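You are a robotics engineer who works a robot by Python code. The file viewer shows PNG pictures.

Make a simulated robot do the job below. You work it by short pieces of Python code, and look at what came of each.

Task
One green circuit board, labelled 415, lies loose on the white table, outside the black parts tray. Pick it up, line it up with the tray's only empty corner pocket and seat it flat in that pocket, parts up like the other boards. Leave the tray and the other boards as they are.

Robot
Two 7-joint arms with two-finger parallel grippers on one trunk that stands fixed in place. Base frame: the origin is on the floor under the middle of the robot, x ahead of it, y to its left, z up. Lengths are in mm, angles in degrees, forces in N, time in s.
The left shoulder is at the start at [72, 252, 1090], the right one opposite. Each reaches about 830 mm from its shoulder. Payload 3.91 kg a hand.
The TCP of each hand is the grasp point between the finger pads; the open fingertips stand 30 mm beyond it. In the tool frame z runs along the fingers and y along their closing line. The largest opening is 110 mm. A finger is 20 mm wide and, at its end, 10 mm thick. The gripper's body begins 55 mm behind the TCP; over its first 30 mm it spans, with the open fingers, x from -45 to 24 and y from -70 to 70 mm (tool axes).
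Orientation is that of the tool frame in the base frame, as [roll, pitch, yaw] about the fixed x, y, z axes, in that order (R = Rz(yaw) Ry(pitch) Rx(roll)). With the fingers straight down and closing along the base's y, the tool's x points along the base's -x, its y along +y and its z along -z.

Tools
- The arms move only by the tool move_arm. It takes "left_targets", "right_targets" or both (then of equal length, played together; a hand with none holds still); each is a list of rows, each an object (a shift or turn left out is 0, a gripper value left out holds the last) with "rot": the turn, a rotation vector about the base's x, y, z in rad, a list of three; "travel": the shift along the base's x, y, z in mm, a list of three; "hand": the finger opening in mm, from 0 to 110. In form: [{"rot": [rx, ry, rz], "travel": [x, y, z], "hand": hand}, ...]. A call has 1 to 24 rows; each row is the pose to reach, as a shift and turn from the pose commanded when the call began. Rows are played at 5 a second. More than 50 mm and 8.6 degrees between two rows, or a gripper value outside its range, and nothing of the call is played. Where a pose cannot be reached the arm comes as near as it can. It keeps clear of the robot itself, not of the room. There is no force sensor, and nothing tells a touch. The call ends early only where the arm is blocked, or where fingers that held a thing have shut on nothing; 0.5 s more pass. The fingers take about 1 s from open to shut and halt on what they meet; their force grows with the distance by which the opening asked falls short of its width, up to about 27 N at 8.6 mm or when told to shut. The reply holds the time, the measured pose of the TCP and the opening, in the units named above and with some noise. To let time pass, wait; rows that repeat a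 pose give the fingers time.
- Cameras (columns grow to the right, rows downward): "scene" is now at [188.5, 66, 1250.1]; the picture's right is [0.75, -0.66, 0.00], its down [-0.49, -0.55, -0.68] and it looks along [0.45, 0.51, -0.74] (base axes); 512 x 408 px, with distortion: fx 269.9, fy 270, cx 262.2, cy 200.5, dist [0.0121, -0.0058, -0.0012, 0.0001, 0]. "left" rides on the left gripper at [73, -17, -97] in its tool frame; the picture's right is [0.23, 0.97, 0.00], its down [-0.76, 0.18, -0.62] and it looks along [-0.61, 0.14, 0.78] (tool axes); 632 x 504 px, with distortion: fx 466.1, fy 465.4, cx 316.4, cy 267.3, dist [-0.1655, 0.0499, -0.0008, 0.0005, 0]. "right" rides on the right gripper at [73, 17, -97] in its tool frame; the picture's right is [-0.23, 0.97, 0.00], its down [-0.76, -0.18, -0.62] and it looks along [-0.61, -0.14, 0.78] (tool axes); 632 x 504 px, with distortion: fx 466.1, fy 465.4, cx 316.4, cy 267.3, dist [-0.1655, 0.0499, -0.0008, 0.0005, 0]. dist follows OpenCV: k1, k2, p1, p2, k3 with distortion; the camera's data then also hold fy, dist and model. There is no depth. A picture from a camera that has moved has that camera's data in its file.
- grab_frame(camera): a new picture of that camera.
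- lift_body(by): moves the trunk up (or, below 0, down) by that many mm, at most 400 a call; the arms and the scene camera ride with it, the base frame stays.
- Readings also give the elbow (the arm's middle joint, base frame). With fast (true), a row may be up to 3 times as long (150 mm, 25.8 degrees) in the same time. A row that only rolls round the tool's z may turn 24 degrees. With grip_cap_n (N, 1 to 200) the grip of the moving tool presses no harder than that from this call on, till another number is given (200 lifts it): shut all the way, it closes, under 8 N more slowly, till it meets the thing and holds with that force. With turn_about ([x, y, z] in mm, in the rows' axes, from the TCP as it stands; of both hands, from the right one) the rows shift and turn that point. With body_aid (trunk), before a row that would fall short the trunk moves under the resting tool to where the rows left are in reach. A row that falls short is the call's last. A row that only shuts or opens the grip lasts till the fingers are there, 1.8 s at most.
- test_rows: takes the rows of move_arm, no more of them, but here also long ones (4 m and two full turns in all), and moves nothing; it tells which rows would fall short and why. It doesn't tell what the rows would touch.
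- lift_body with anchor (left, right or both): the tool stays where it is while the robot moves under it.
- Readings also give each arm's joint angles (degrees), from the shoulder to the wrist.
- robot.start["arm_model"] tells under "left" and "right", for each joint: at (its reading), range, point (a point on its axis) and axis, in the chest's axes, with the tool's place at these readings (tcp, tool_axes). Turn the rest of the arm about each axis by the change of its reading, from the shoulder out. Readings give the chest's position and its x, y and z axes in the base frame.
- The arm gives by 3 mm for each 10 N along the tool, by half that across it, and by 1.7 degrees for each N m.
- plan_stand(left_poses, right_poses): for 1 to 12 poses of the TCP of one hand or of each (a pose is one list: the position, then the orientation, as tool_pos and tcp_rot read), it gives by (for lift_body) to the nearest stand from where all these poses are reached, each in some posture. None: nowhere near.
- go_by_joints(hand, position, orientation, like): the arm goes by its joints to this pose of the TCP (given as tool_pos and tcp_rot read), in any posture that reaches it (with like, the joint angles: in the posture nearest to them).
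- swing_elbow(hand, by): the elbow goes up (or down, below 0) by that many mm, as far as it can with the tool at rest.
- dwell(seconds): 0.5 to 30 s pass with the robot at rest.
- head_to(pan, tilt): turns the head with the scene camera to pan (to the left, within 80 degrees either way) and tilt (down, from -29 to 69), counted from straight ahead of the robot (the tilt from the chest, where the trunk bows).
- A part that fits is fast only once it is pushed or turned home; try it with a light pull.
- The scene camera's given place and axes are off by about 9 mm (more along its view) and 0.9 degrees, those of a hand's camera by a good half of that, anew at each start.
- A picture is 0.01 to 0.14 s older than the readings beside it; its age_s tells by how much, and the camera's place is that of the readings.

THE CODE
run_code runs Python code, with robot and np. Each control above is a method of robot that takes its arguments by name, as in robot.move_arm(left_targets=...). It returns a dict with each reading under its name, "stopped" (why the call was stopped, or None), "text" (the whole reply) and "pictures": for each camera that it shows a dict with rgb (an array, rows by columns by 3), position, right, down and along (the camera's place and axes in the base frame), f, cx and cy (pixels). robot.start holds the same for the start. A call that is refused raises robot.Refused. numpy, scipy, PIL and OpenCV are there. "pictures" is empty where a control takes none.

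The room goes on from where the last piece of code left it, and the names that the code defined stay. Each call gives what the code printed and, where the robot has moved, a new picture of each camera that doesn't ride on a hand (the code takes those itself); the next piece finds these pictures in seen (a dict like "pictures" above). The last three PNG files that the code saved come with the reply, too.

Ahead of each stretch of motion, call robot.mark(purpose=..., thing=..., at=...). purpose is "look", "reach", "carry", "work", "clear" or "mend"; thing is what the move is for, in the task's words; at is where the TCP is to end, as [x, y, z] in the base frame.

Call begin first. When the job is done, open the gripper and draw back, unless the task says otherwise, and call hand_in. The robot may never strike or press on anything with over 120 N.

Request:
begin()

```text
The code runs in /workdir/runs/start0.
t: 0.0
left_tool_pos: [346.0, 461.3, 1171.4]
left_tcp_rot: [-179.9, 0.0, 180.0]
left_finger_gap: 109.9
left_joint angles: [42.1, 116.8, 16.0, 104.8, 124.5, -107.9, 21.5]
left_elbow: [68.2, 545.5, 1250.4]
right_tool_pos: [361.9, 43.5, 1110.4]
right_tcp_rot: [180.0, 0.0, -180.0]
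right_finger_gap: 110.0
right_joint angles: [133.7, 2.2, -66.1, 98.2, -72.2, 111.4, -77.8]
right_elbow: [391.7, -238.6, 1180.1]
trunk travel left (down, up): [-355.0, 160.0]
chest position: [55.1, -1.2, 1100.7]
chest axes: [[0.8622, -0.0002, -0.5066], [0.0002, 1.0, 0.0], [0.5066, -0.0001, 0.8622]]
head pan, tilt: [48.7, 47.5]
at 0 s; pictures: scene
```

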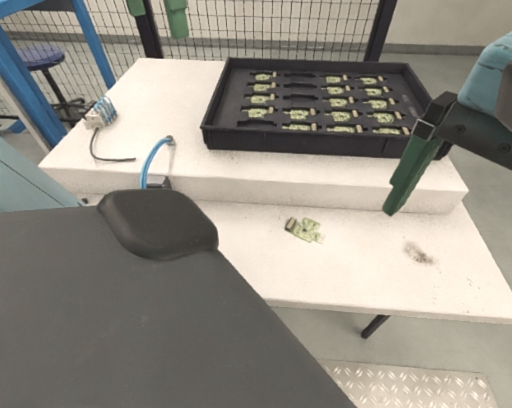

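```python
import numpy as np, cv2
from PIL import Image
print(robot.start.keys())
print(robot.start['text'])
pics={}
for c in ['scene','left','right']:
    r=robot.grab_frame(camera=c)
    p=r['pictures'][c]; pics[c]=p
    print(c,{k:v for k,v in p.items() if k!='rgb'})
    im=Image.fromarray(p['rgb']); im=im.resize((im.width*2,im.height*2),Image.LANCZOS); im.save(f'{c}0.png')
print(robot.start['arm_model'])
```

```text
dict_keys(['stopped', 'text', 't', 'left_tool_pos', 'left_tcp_rot', 'left_finger_gap', 'left_joint angles', 'left_elbow', 'right_tool_pos', 'right_tcp_rot', 'right_finger_gap', 'right_joint angles', 'right_elbow', 'trunk travel left (down, up)', 'chest position', 'chest axes', 'head pan, tilt', 'pictures', 'arm_model'])
t: 0.0
left_tool_pos: [346.0, 461.3, 1171.4]
left_tcp_rot: [-179.9, 0.0, 180.0]
left_finger_gap: 109.9
left_joint angles: [42.1, 116.8, 16.0, 104.8, 124.5, -107.9, 21.5]
left_elbow: [68.2, 545.5, 1250.4]
right_tool_pos: [361.9, 43.5, 1110.4]
right_tcp_rot: [180.0, 0.0, -180.0]
right_finger_gap: 110.0
right_joint angles: [133.7, 2.2, -66.1, 98.2, -72.2, 111.4, -77.8]
right_elbow: [391.7, -238.6, 1180.1]
trunk travel left (down, up): [-355.0, 160.0]
chest position: [55.1, -1.2, 1100.7]
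chest axes: [[0.8622, -0.0002, -0.5066], [0.0002, 1.0, 0.0], [0.5066, -0.0001, 0.8622]]
head pan, tilt: [48.7, 47.5]
scene {'position': array([ 188.5,   66. , 1250.1]), 'right': array([ 0.7516, -0.6596,  0.    ]), 'down': array([-0.4864, -0.5542, -0.6755]), 'along': array([ 0.4456,  0.5077, -0.7374]), 'f': 269.9, 'cx': 262.2, 'cy': 200.5, 'fy': 270.0, 'dist': array([ 0.0121, -0.0058, -0.0012,  0.0001,  0.    ]), 'model': 'radial', 'age_s': 0.047}
left {'position': array([ 272.8,  445.4, 1268.6]), 'right': array([-0.2273,  0.9739,  0.0011]), 'down': array([0.7613, 0.1769, 0.6239]), 'along': array([ 0.6074,  0.1426, -0.7815]), 'f': 466.1, 'cx': 316.4, 'cy': 267.3, 'fy': 465.4, 'dist': array([-0.1655,  0.0499, -0.0008,  0.0005,  0.    ]), 'model': 'radial', 'age_s': 0.046}
right {'position': array([ 290.9,   61.2, 1207.7]), 'right': array([ 2.288e-01,  9.735e-01, -5.000e-04]), 'down': array([ 0.7621, -0.1788,  0.6223]), 'along': array([ 0.6057, -0.1427, -0.7829]), 'f': 466.1, 'cx': 316.4, 'cy': 267.3, 'fy': 465.4, 'dist': array([-0.1655,  0.0499, -0.0008,  0.0005,  0.    ]), 'model': 'radial', 'age_s': 0.047}
{'left': {'at': [42.11, 116.82, 15.96, 104.85, 124.45, -107.87, 21.49], 'range': [[-66.0, 170.0], [-23.0, 147.0], [-147.0, 147.0], [2.0, 144.0], [-164.0, 164.0], [-115.0, 115.0], [-172.0, 172.0]], 'point': [[20.0, 182.0, 0.0], [20.0, 252.0, 0.0], [-10.2, 341.1, 33.4], [-64.2, 545.3, 136.2], [-9.0, 535.9, 222.4], [118.0, 463.1, 371.4], [145.9, 463.1, 324.0]], 'axis': [[0.0, -1.0, 0.0], [0.7418, 0.0, 0.6706], [0.3025, -0.8924, -0.3347], [0.7793, 0.4338, -0.4522], [-0.6079, 0.3486, -0.7134], [-0.3157, -0.9305, -0.1856], [-0.5068, 0.0, 0.8621]], 'slides': [False, False, False, False, False, False, False], 'tcp': [214.3, 463.1, 207.6], 'tool_axes': [[-0.8621, -0.0002, -0.5068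], [-0.0001, 1.0, -0.0001], [0.5068, 0.0, -0.8621]]}, 'right': {'at': [133.72, 2.18, -66.08, 98.15, -72.23, 111.41, -77.8], 'range': [[-66.0, 170.0], [-23.0, 147.0], [-147.0, 147.0], [2.0, 144.0], [-164.0, 164.0], [-115.0, 115.0], [-172.0, 172.0]], 'point': [[20.0, -182.0, 0.0], [20.0, -252.0, 0.0], [92.1, -255.8, 69.0], [252.7, -237.2, 239.3], [238.2, -145.1, 282.4], [164.0, 45.0, 327.5], [191.9, 45.0, 280.1]], 'axis': [[0.0, -1.0, 0.0], [0.6911, 0.0, -0.7227], [0.7222, -0.038, 0.6906], [-0.6429, -0.4052, 0.65], [-0.3549, 0.9096, 0.2159], [-0.8426, -0.2112, -0.4954], [0.5067, 0.001, -0.8621]], 'slides': [False, False, False, False, False, False, False], 'tcp': [260.3, 45.1, 163.7], 'tool_axes': [[-0.8621, 0.0001, -0.5067], [-0.0004, 1.0, 0.0009], [0.5067, 0.001, -0.8621]]}}
at 0 s; pictures: scene0.png, left0.png, right0.png
```

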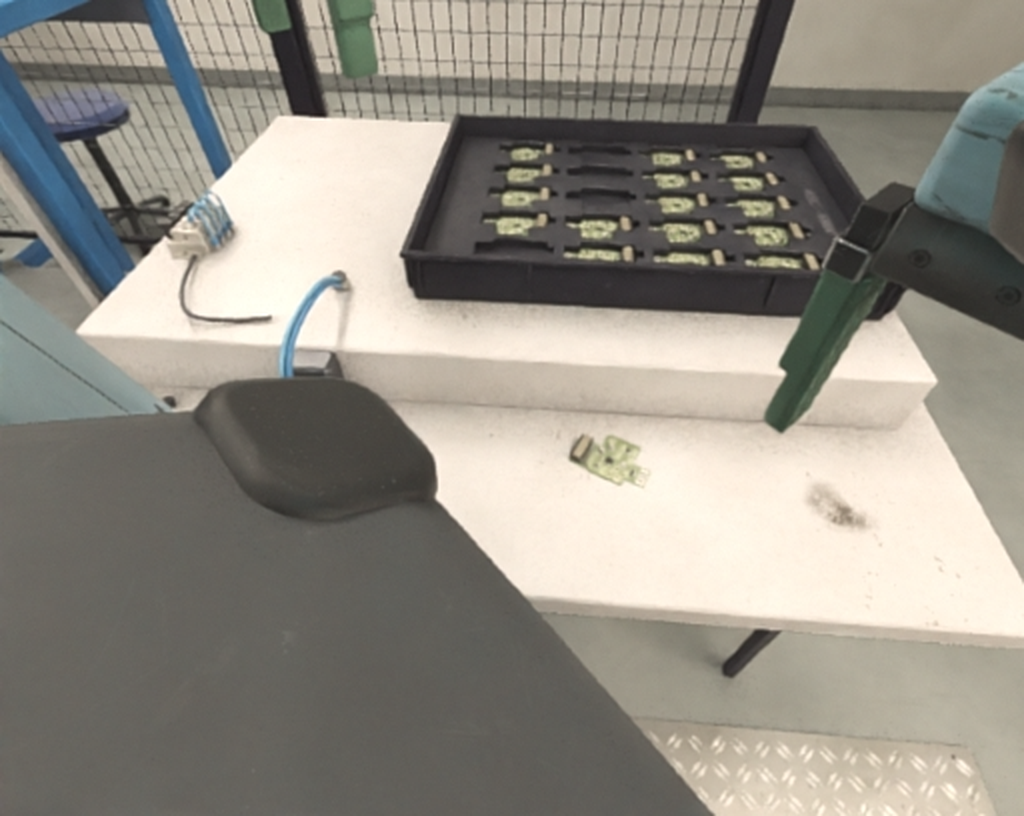

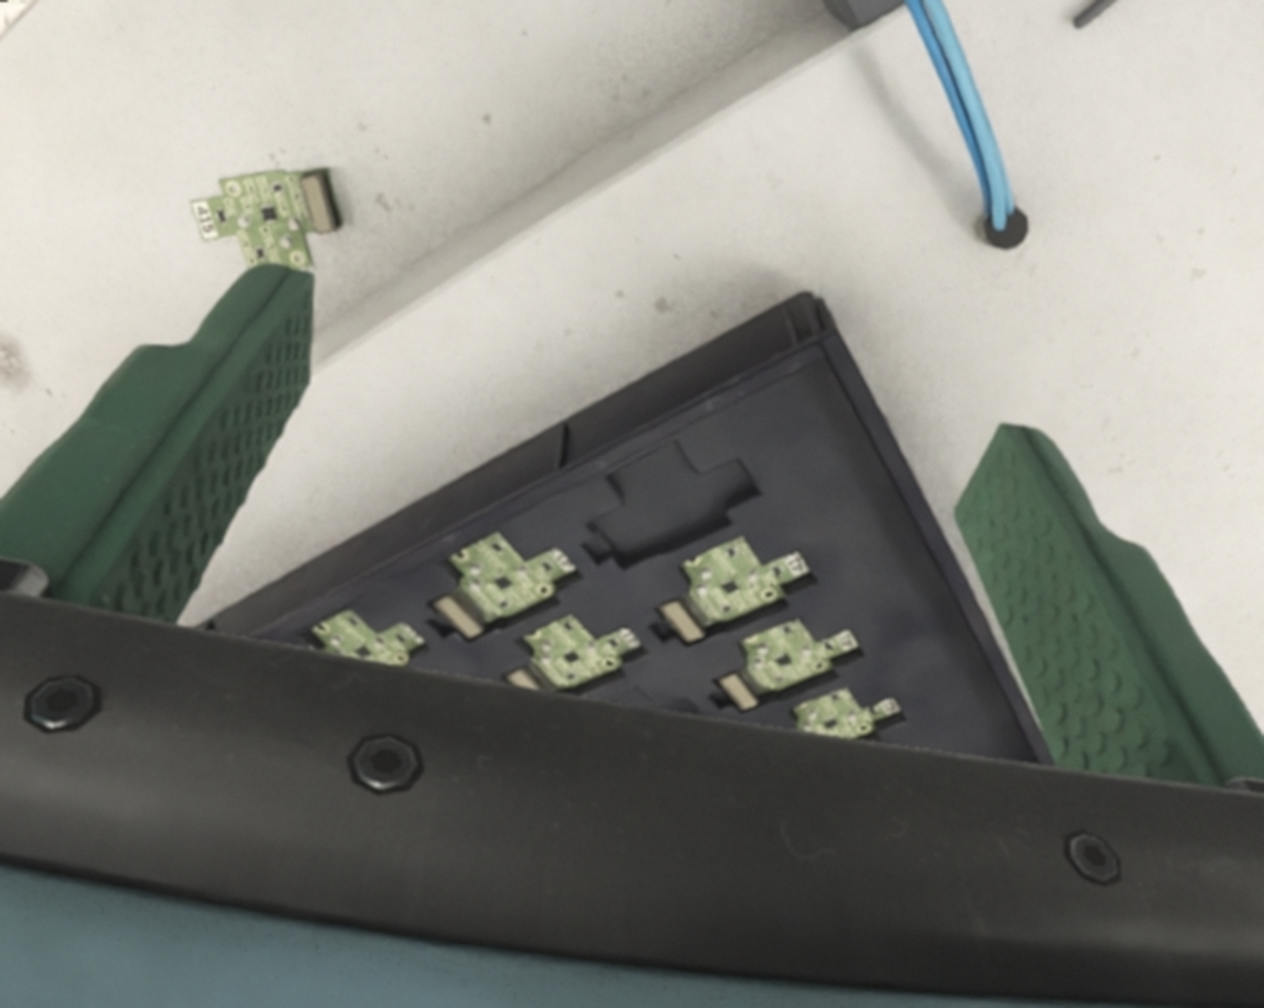

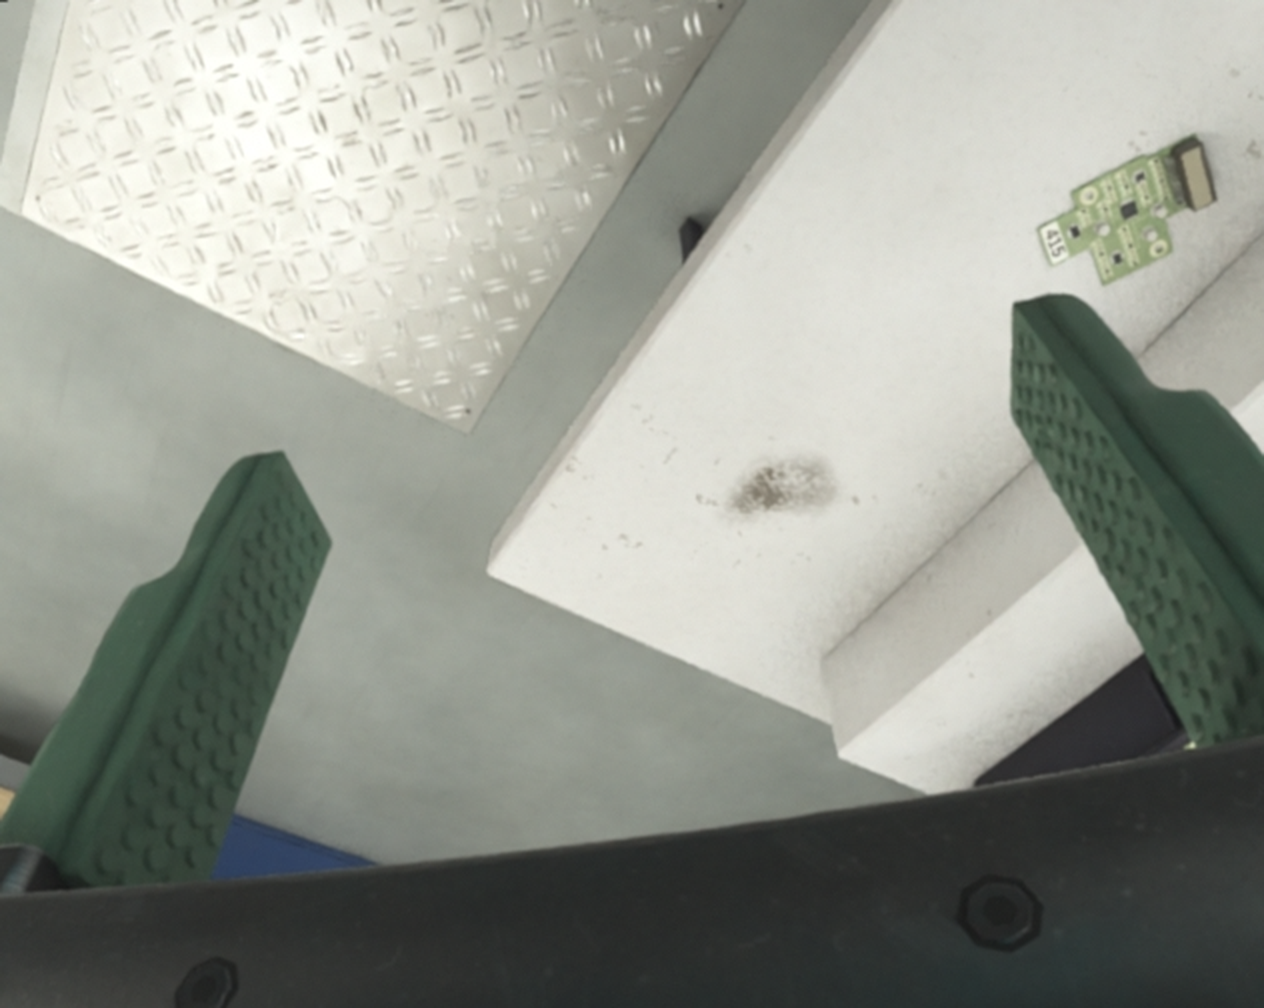

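```python
def grab(c,n=6):
    acc=None
    for i in range(n):
        r=robot.grab_frame(camera=c); p=r['pictures'][c]
        a=p['rgb'].astype(float); acc=a if acc is None else acc+a
    p=dict(p); p['rgb']=np.clip(acc/n,0,255).astype(np.uint8); p['reading']=r
    return p
def crop(p,x0,y0,x1,y1,s,name,grid=10,pts=None):
    a=p['rgb'][y0:y1,x0:x1]
    im=cv2.resize(a,None,fx=s,fy=s,interpolation=cv2.INTER_CUBIC).copy()
    if grid:
        for x in range((x0//grid+1)*grid,x1,grid):
            X=int((x-x0+0.5)*s); cv2.line(im,(X,0),(X,8),(255,0,0),1); cv2.putText(im,str(x),(X-12,20),0,0.38,(255,0,0),1)
        for y in range((y0//grid+1)*grid,y1,grid):
            Y=int((y-y0+0.5)*s); cv2.line(im,(0,Y),(8,Y),(255,0,0),1); cv2.putText(im,str(y),(10,Y+4),0,0.38,(255,0,0),1)
        for x in range((x0//grid+1)*grid,x1,grid):
            for y in range((y0//grid+1)*grid,y1,grid):
                cv2.circle(im,(int((x-x0+0.5)*s),int((y-y0+0.5)*s)),1,(255,0,0),-1)
    if pts is not None:
        for q in pts:
            cv2.circle(im,(int((q[0]-x0+0.5)*s),int((q[1]-y0+0.5)*s)),3,(255,0,255),1)
    Image.fromarray(im).save(name)
def K(p): return np.array([[p['f'],0,p['cx']],[0,p['fy'],p['cy']],[0,0,1.]])
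def Rc(p): return np.array([p['right'],p['down'],p['along']]).T
def ray(p,uv):
    n=cv2.undistortPointsIter(np.array([[uv]],float),K(p),np.array(p['dist']),None,None,(3,100,1e-9))[0,0]
    d=Rc(p)@np.array([n[0],n[1],1]); return d/np.linalg.norm(d)
def onz(p,uv,z):
    d=ray(p,uv); o=np.array(p['position']); return o+d*(z-o[2])/d[2]
def proj(p,X):
    X=np.atleast_2d(np.array(X,float)); Xc=(X-np.array(p['position']))@Rc(p)
    return cv2.projectPoints(Xc,np.zeros(3),np.zeros(3),K(p),np.array(p['dist']))[0][:,0]
def tri(obs):
    A=np.zeros((3,3));b=np.zeros(3)
    for p,uv in obs:
        d=ray(p,uv);M=np.eye(3)-np.outer(d,d);A+=M;b+=M@np.array(p['position'])
    X=np.linalg.solve(A,b)
    return X,[np.round(proj(p,X)[0]-np.array(uv),1) for p,uv in obs]
S0=grab('scene');L0=grab('left');R0=grab('right')
print(L0['reading']['t'])
crop(S0,275,205,335,253,16,'a.png',5)
crop(L0,85,70,185,150,10,'b.png')
crop(R0,510,60,620,150,10,'c.png')
```

```text
Traceback (most recent call last):
  File "code2", line 40, in <module>
    print(L0['reading']['t'])
          ~~~~~~~~~~~~~^^^^^
KeyError: 't'
at 0 s; pictures: none, as the robot has not moved
```

```python
print(L0['reading'].keys(), L0['reading']['text'])
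crop(S0,275,205,335,253,16,'a.png',5)
crop(L0,85,70,185,150,10,'b.png')
crop(R0,510,60,620,150,10,'c.png')
```

```text
dict_keys(['stopped', 'text', 'taken', 'pictures']) taken
at 0 s; pictures: a.png, b.png, c.png
```

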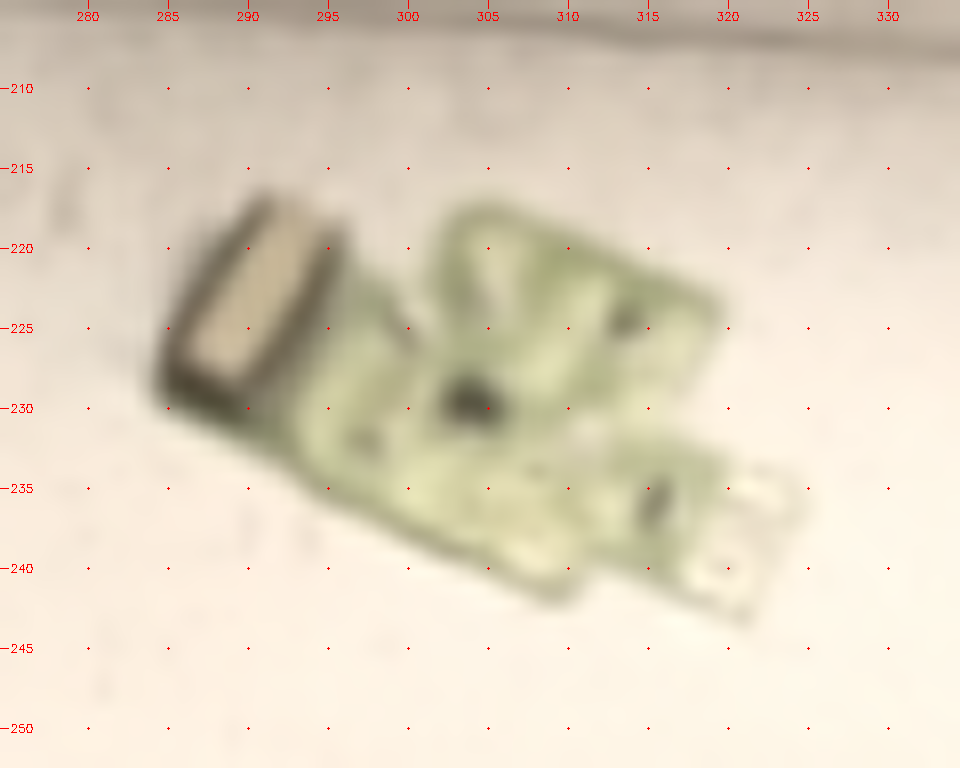

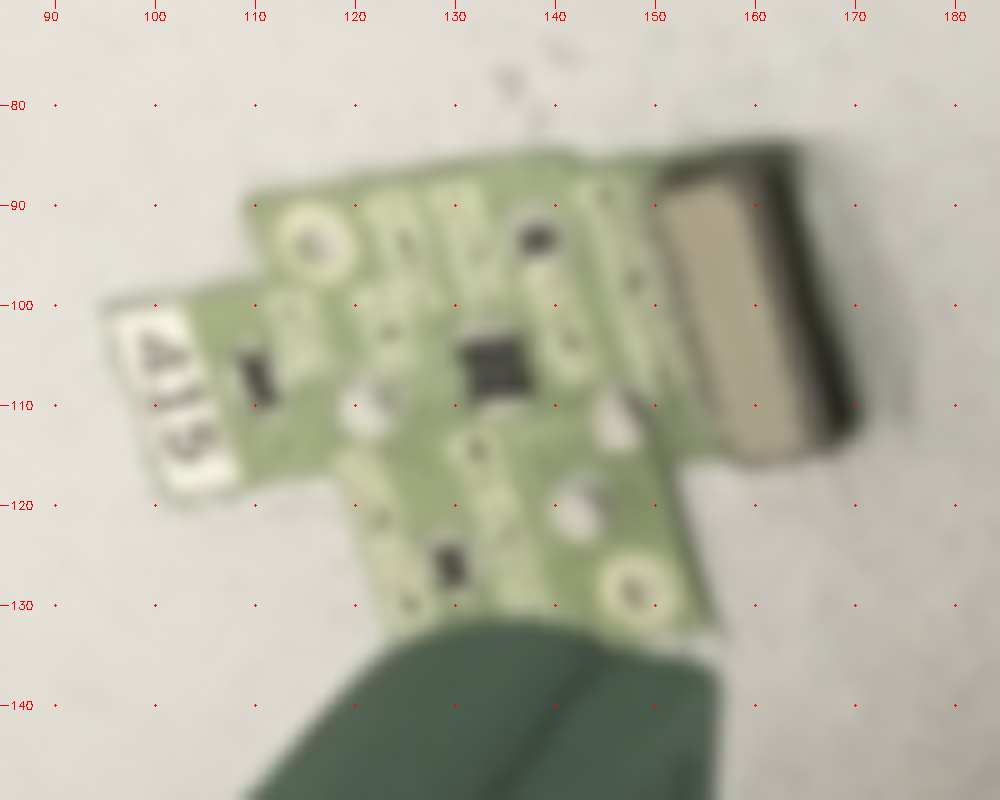

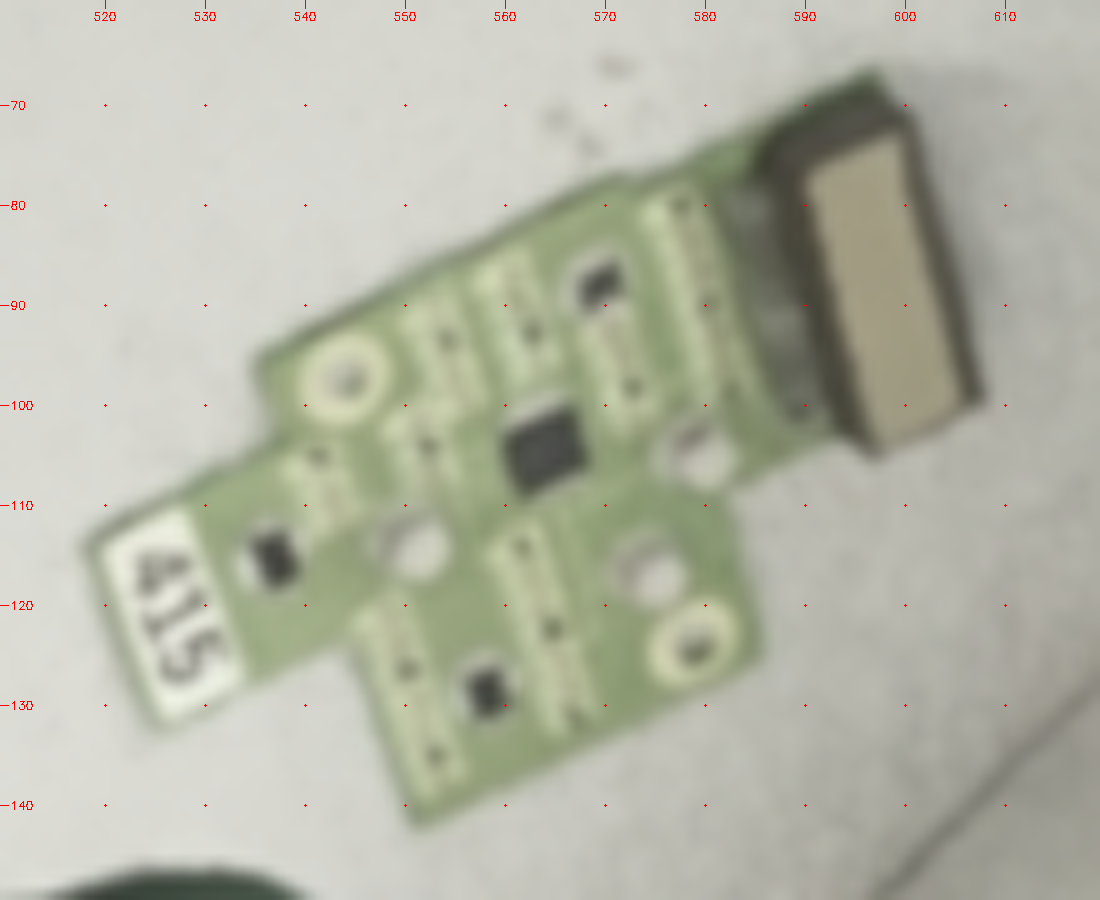

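```python
np.set_printoptions(precision=2,suppress=True,linewidth=160)
F={'chip':((304,229.7),(134,106.3),(564,104.5)),
'chipL':((315.5,236),(110.2,107.3),(536.9,115.4)),
'chipW':((313.6,224.6),(129.6,126),(558.2,128.6)),
'chipC':((297.2,232),(138.3,93.2),(569.4,88)),
'hole1':(None,(116,93.8),(544.1,97.4)),
'hole2':(None,(147.9,128.7),(578.9,124.2)),
'conn':((290.6,222.5),(158,101.3),(597.7,88.2)),
'c_lab1':((321,243.7),(94.5,99.6),(517.6,113.6)),
'c_lab2':((325.3,235),(101.3,120.5),(525.3,133)),
'c_main':((309.7,242.6),(108.7,88.9),(534.7,95.7)),
}
for k,(s,l,r) in F.items():
    print(k,*tri([(L0,l),(R0,r)]), tri([(S0,s),(L0,l),(R0,r)]) if s else '')
crop(L0,280,205,420,335,8,'a.png')
crop(S0,220,60,340,145,9,'b.png')
crop(L0,200,250,330,355,9,'c.png')
```

```text
chip [495.21 278.46 744.41] [array([-0.2,  1.1]), array([-0.1, -1.2])] (array([496.34, 278.27, 749.18]), [array([-1.7,  2. ]), array([-1.7,  3.4]), array([1.6, 1.4])])
chipL [502.21 249.42 743.75] [array([-0.2,  1.2]), array([-0.1, -1.3])] (array([503.16, 249.49, 748.72]), [array([-1.6,  2.1]), array([-1.7,  3.4]), array([1.7, 1.2])])
chipW [521.37 273.45 744.44] [array([-0.3,  1.2]), array([-0.2, -1.4])] (array([522.47, 273.21, 749.72]), [array([-1.9,  2.2]), array([-1.9,  3.7]), array([1.6, 1.5])])
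chipC [478.17 283.25 744.62] [array([-0.2,  1. ]), array([-0.1, -1.1])] (array([479.27, 283.2 , 750.05]), [array([-1.6,  2.2]), array([-1.7,  3.5]), array([2.1, 1.6])])
hole1 [483.88 256.63 744.01] [array([-0.2,  0.9]), array([-0.1, -1. ])] 
hole2 [520.07 296.22 745.36] [array([-0.3,  1.2]), array([-0.1, -1.4])] 
conn [479.82 309.21 753.92] [array([-0.2,  1. ]), array([-0.1, -1.1])] (array([481.44, 308.58, 758.7 ]), [array([-2. ,  2.1]), array([-2. ,  3.7]), array([1.4, 2. ])])
c_lab1 [497.28 229.31 741.22] [array([-0.2,  1.3]), array([-0.2, -1.4])] (array([498.42, 229.33, 745.93]), [array([-1.8,  2. ]), array([-1.7,  3.6]), array([1.4, 1.2])])
c_lab2 [521.27 237.64 742.26] [array([-0.2,  0.8]), array([-0.1, -0.9])] (array([522.31, 237.6 , 747.18]), [array([-1.8,  2.1]), array([-1.7,  3.1]), array([1.5, 1.8])])
c_main [480.6  247.19 742.22] [array([-0.2,  1.2]), array([-0.2, -1.4])] (array([481.74, 247.19, 746.82]), [array([-1.6,  2. ]), array([-1.7,  3.4]), array([1.5, 1.1])])
at 0 s; pictures: a.png, b.png, c.png
```

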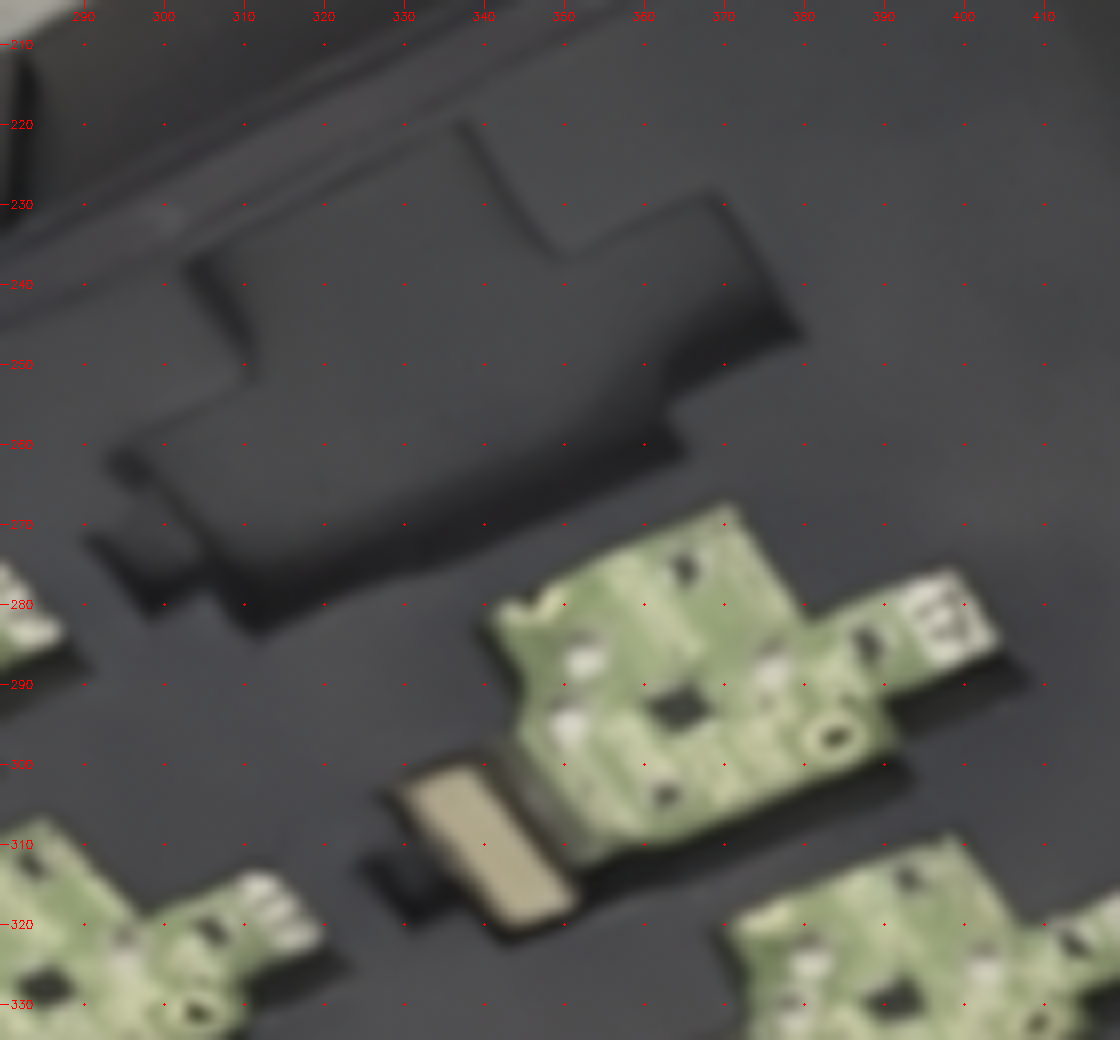

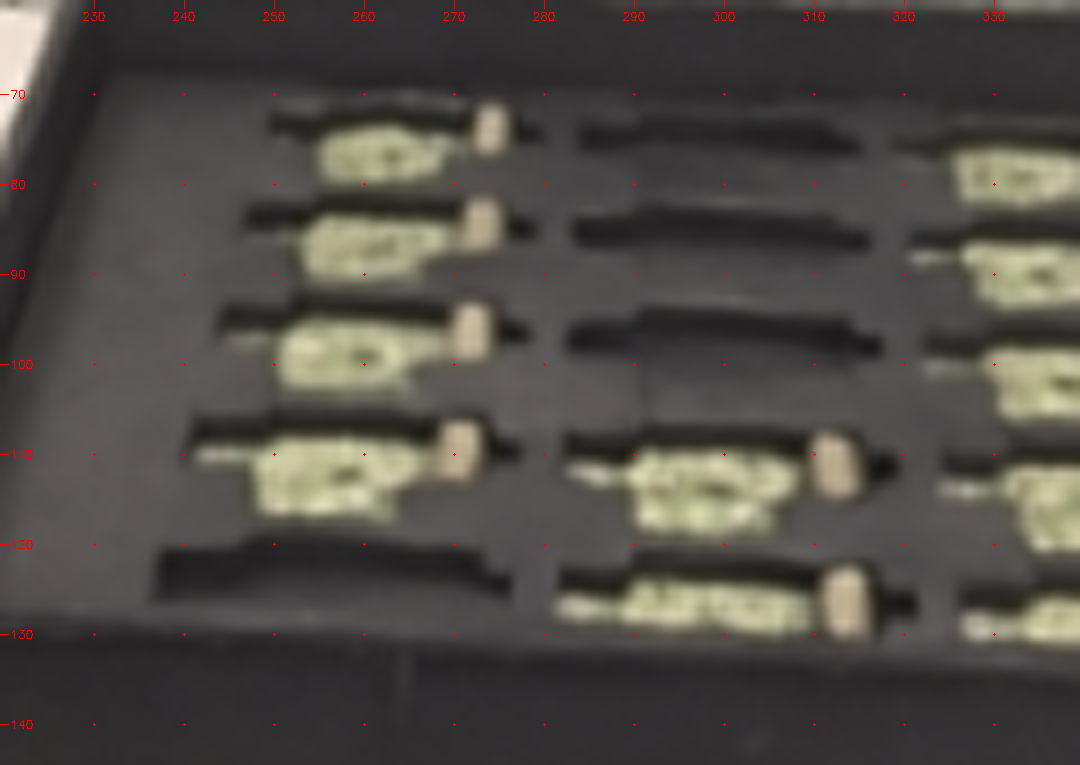

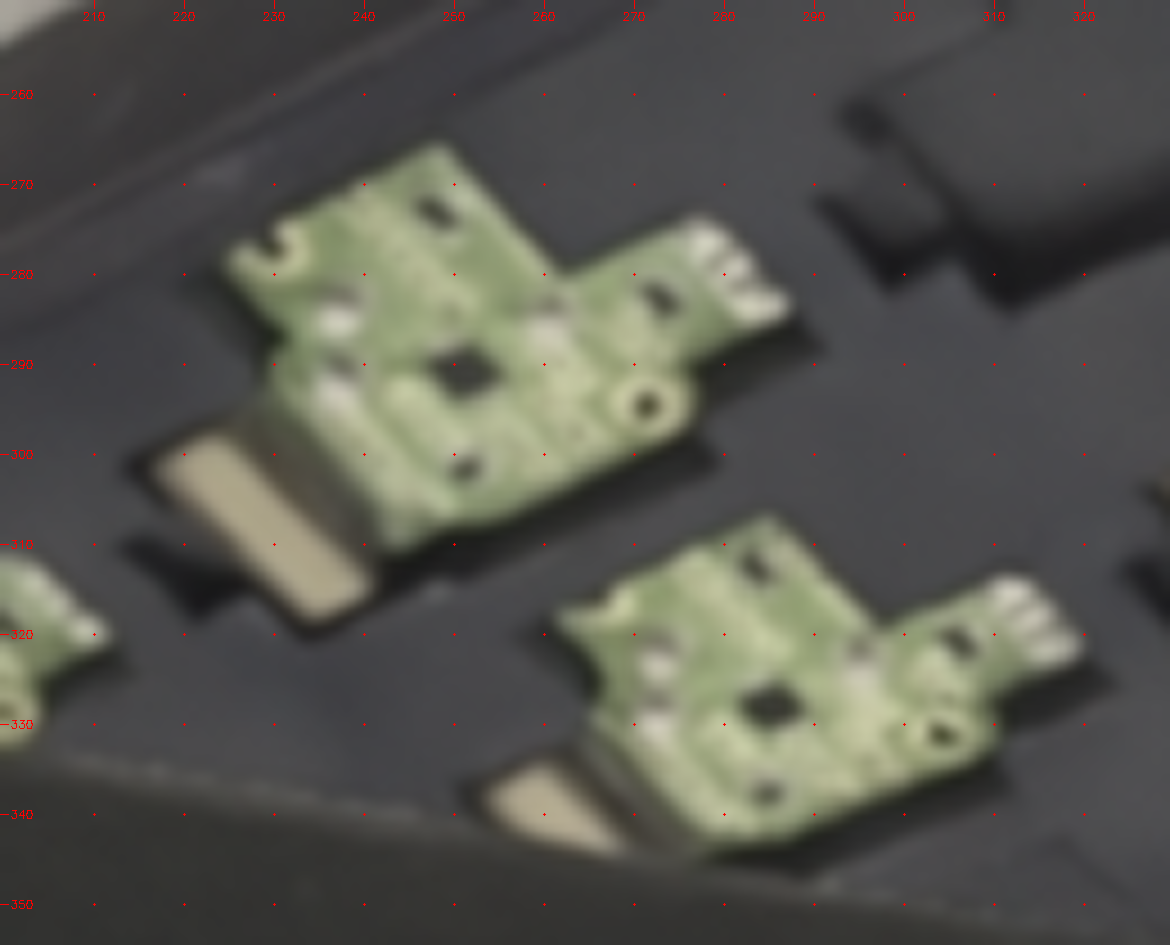

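```python
T={'chipA':((258,112.3),(364.2,293)),'connA':((270.7,109.5),(340.5,310.3)),
'chipB':((298.8,113.9),(285.3,328)),'connC':((313.6,126.3),(228.8,308.3)),'chipD':((260,99.2),(391.3,329.8)),
'pocket_far_lab':((237.3,120.5),(380.3,247.3)),'pock_notch':((276.3,123),(298.3,282.3))}
for k,(s,l) in T.items(): print(k,*tri([(S0,s),(L0,l)]))
for k,(s,l,r) in F.items():
    if s: print(k,*tri([(S0,s),(L0,l)]))
def ortho(p,c,ang,w,h,z,s,name=None,grid=10,gamma=1.0):
    # image right = direction ang (deg), image up = ang+90
    a=np.radians(ang);ex=np.array([np.cos(a),np.sin(a),0]);ey=np.array([-np.sin(a),np.cos(a),0])
    u=(np.arange(int(w*s))+.5)/s-w/2; v=h/2-(np.arange(int(h*s))+.5)/s
    U,V=np.meshgrid(u,v);X=np.array([c[0],c[1],z])+U[...,None]*ex+V[...,None]*ey
    Xc=(X.reshape(-1,3)-np.array(p['position']))@Rc(p)
    x=Xc[:,0]/Xc[:,2];y=Xc[:,1]/Xc[:,2];r2=x*x+y*y;k1,k2,p1,p2,k3=p['dist']
    f=1+k1*r2+k2*r2*r2
    mx=(p['f']*(x*f+2*p1*x*y+p2*(r2+2*x*x))+p['cx']).reshape(U.shape).astype(np.float32)
    my=(p['fy']*(y*f+p1*(r2+2*y*y)+2*p2*x*y)+p['cy']).reshape(U.shape).astype(np.float32)
    im=cv2.remap(p['rgb'],mx,my,cv2.INTER_CUBIC)
    if gamma!=1: im=(255*(im/255.)**gamma).astype(np.uint8)
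    if grid:
        for gx in range(-int(w/2//grid)*grid,int(w/2)+1,grid):
            cv2.putText(im,str(gx),(int((gx+w/2)*s)-10,12),0,0.38,(255,0,0),1)
            for gy in range(-int(h/2//grid)*grid,int(h/2)+1,grid):
                cv2.circle(im,(int((gx+w/2)*s),int((h/2-gy)*s)),1,(255,0,0),-1)
        for gy in range(-int(h/2//grid)*grid,int(h/2)+1,grid):
            cv2.putText(im,str(gy),(2,int((h/2-gy)*s)+4),0,0.38,(255,0,0),1)
    if name: Image.fromarray(im).save(name)
    return im
a=ortho(R0,(495,278),109,110,80,743.5,8);b=ortho(L0,(495,278),109,110,80,743.5,8)
Image.fromarray(np.vstack([a,b])).save('a.png')
ortho(L0,(640,500),-40,400,300,805,3,'b.png',grid=20,gamma=0.7);
crop(S0,190,50,460,170,5,'c.png',20)
```

```text
chipA [618.9  581.26 865.89] [array([-1.8,  1.7]), array([-2.3,  5.2])]
connA [645.78 559.52 873.05] [array([-1.8,  1.8]), array([-2.3,  5.2])]
chipB [697.84 502.62 865.03] [array([-1.6,  1.8]), array([-1.9,  4.5])]
connC [673.78 429.63 871.44] [array([-1.7,  1.9]), array([-2. ,  4.7])]
chipD [671.62 633.38 865.28] [array([-1.6,  1.7]), array([-2.1,  4.9])]
pocket_far_lab [545.15 576.37 873.57] [array([-1.8,  1.4]), array([-2.4,  5. ])]
pock_notch [613.42 502.06 872.51] [array([-1.6,  1.6]), array([-2. ,  4.7])]
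chip [496.22 278.95 751.36] [array([-1.8,  1.3]), array([-1.7,  4. ])]
chipL [502.84 250.33 751.07] [array([-1.8,  1.3]), array([-1.7,  4. ])]
chipW [522.27 273.93 752.04] [array([-2. ,  1.5]), array([-1.9,  4.4])]
chipC [478.99 284.08 752.9 ] [array([-1.9,  1.3]), array([-1.8,  4.2])]
conn [481.81 309.1  760.52] [array([-2. ,  1.4]), array([-2. ,  4.6])]
c_lab1 [498.31 230.08 747.81] [array([-1.9,  1.4]), array([-1.7,  4.1])]
c_lab2 [522.5  238.33 749.12] [array([-1.9,  1.4]), array([-1.7,  4. ])]
c_main [481.56 247.95 748.87] [array([-1.8,  1.3]), array([-1.7,  4. ])]
at 0 s; pictures: a.png, b.png, c.png
```

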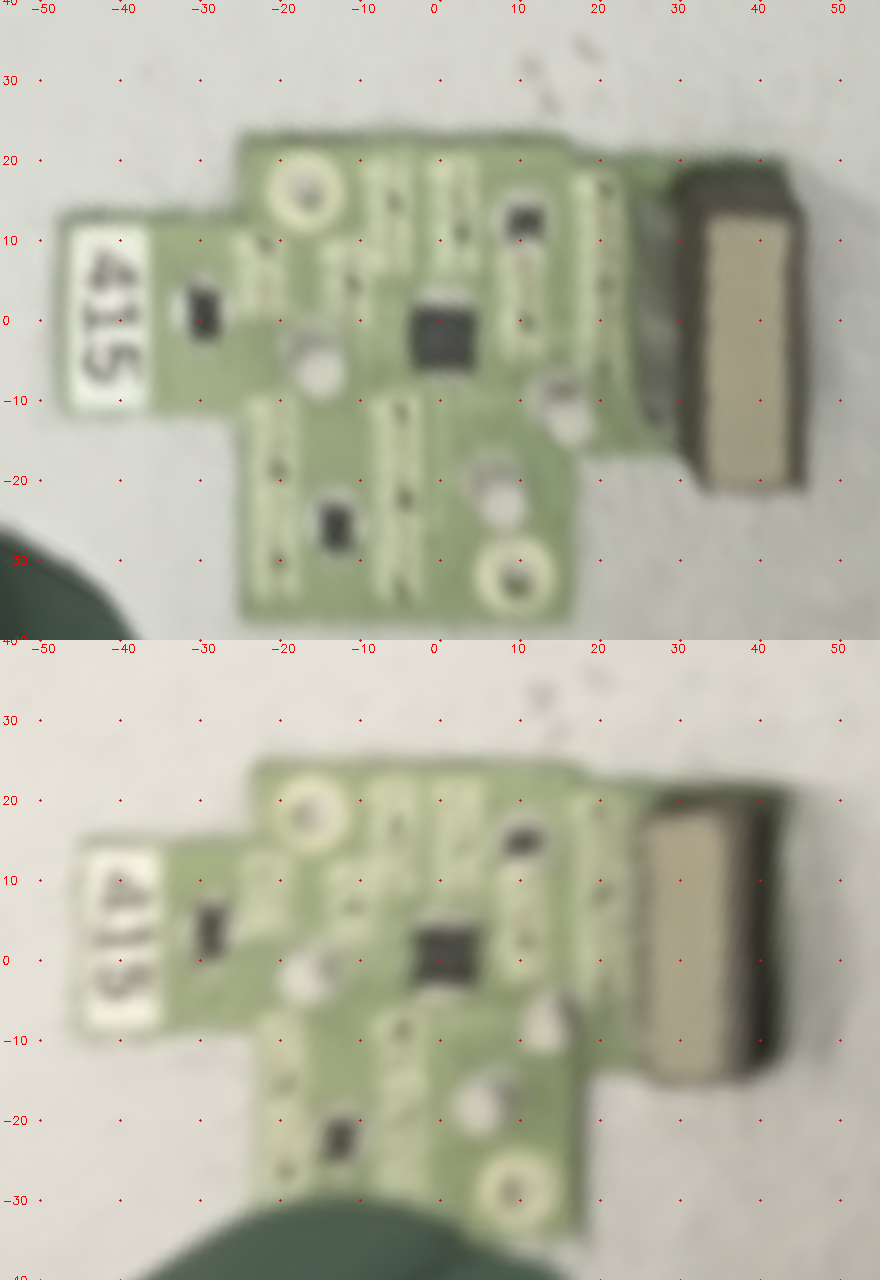

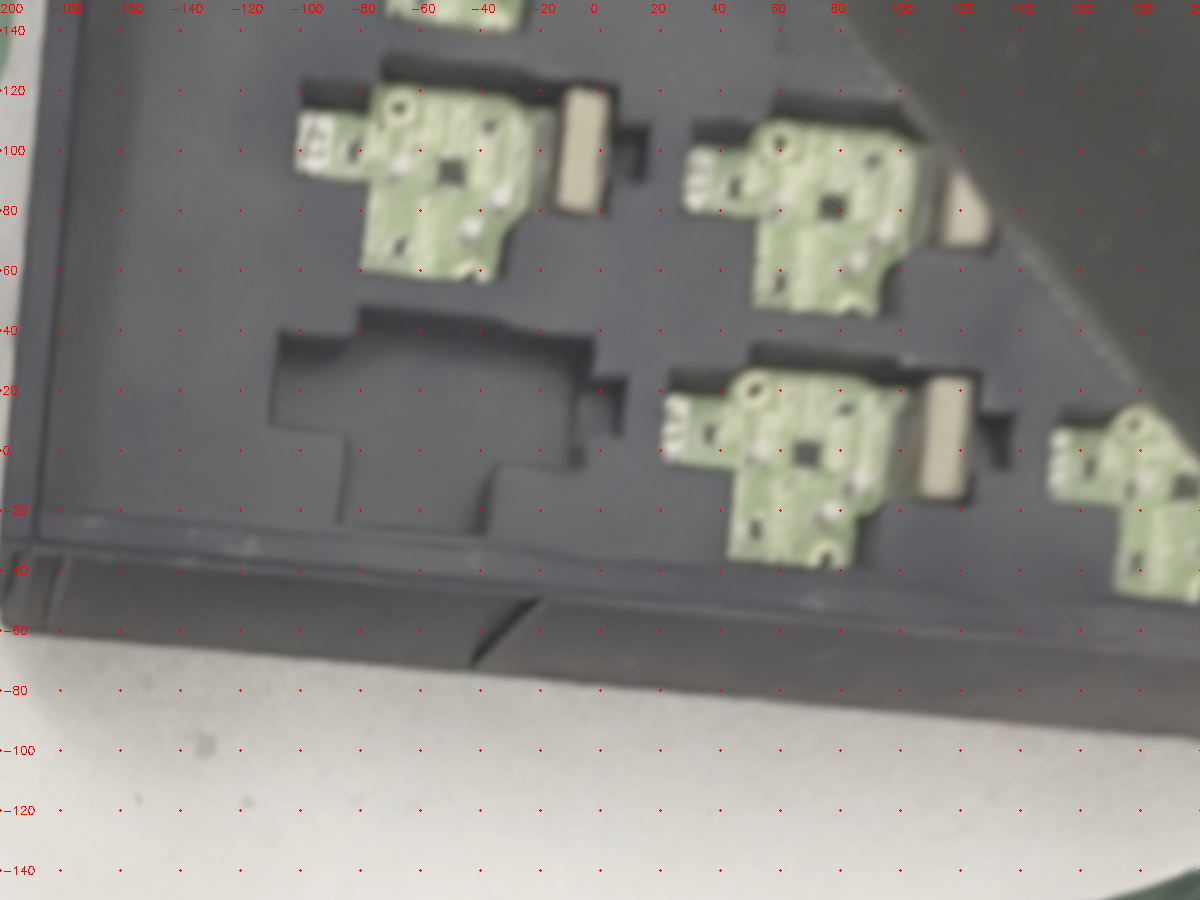

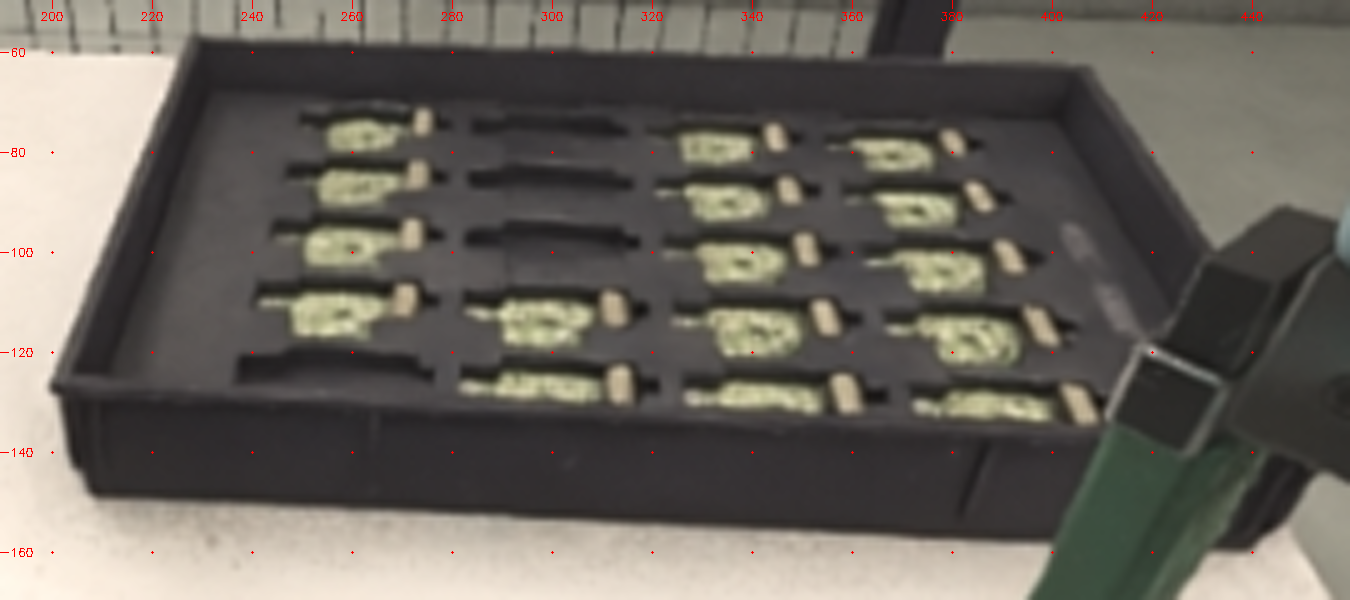

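```python
from scipy.spatial.transform import Rotation as Rot
def Rt(rpy): return Rot.from_euler('xyz',rpy,degrees=True).as_matrix()
st=robot.start
L0['tp']=np.array(st['left_tool_pos']);L0['tr']=np.array(st['left_tcp_rot'])
def on_tool_plane(p,uv,axis,val):
    R=Rt(p['tr']);o=R.T@(np.array(p['position'])-p['tp']);d=R.T@ray(p,uv)
    return o+d*(val-o[axis])/d[axis]
for uv,y in [((500,212),55),((477.5,257.5),55),((156.5,137),-55),((155,190),-55)]:
    print(on_tool_plane(L0,uv,1,y),on_tool_plane(L0,uv,2,30))
print('step corner top',*tri([(S0,(468.5,190.5)),(R0,(420,378))]))
print('step corner bot',*tri([(S0,(448,214)),(R0,(411,328))]))
print('tray rim corner',*tri([(S0,(200,126.5)),(L0,(418,165))]))
print('tray foot corner',*tri([(S0,(208,149)),(L0,(403,145.5))]))
print('grommet',*tri([(S0,(170,139.5)),(L0,(503,114))]))
print('step base line',onz(R0,(630,117),742),onz(R0,(411,328),742))
crop(L0,450,190,632,400,5,'a.png',20);crop(L0,0,110,180,330,5,'b.png',20)
ortho(L0,(575,535),-45,160,140,868,7,'c.png',gamma=0.7);
```

```text
[15.11 55.   20.57] [10.46 60.69 30.  ]
[-1.92 55.   19.49] [-8.69 61.4  30.  ]
[  0.99 -55.    51.41] [ 11.4  -49.39  30.  ]
[-20.63 -55.    52.07] [ -6.75 -49.24  30.  ]
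step corner top [749.69  80.04 863.29] [array([0.1, 0.1]), array([ 0.2, -0. ])]
step corner bot [687.26  79.74 838.92] [array([0.5, 0.4]), array([ 1. , -0.1])]
tray rim corner [433.02 569.91 905.72] [array([-2.8,  1.6]), array([-4.2,  7.4])]
tray foot corner [444.52 571.73 836.65] [array([-2.3,  1.3]), array([-3.2,  5.7])]
grommet [384.18 648.12 853.11] [array([-2.7,  1. ]), array([-4.3,  6.3])]
step base line [525.43 357.15 742.  ] [791.12  83.27 742.  ]
at 0 s; pictures: a.png, b.png, c.png
```

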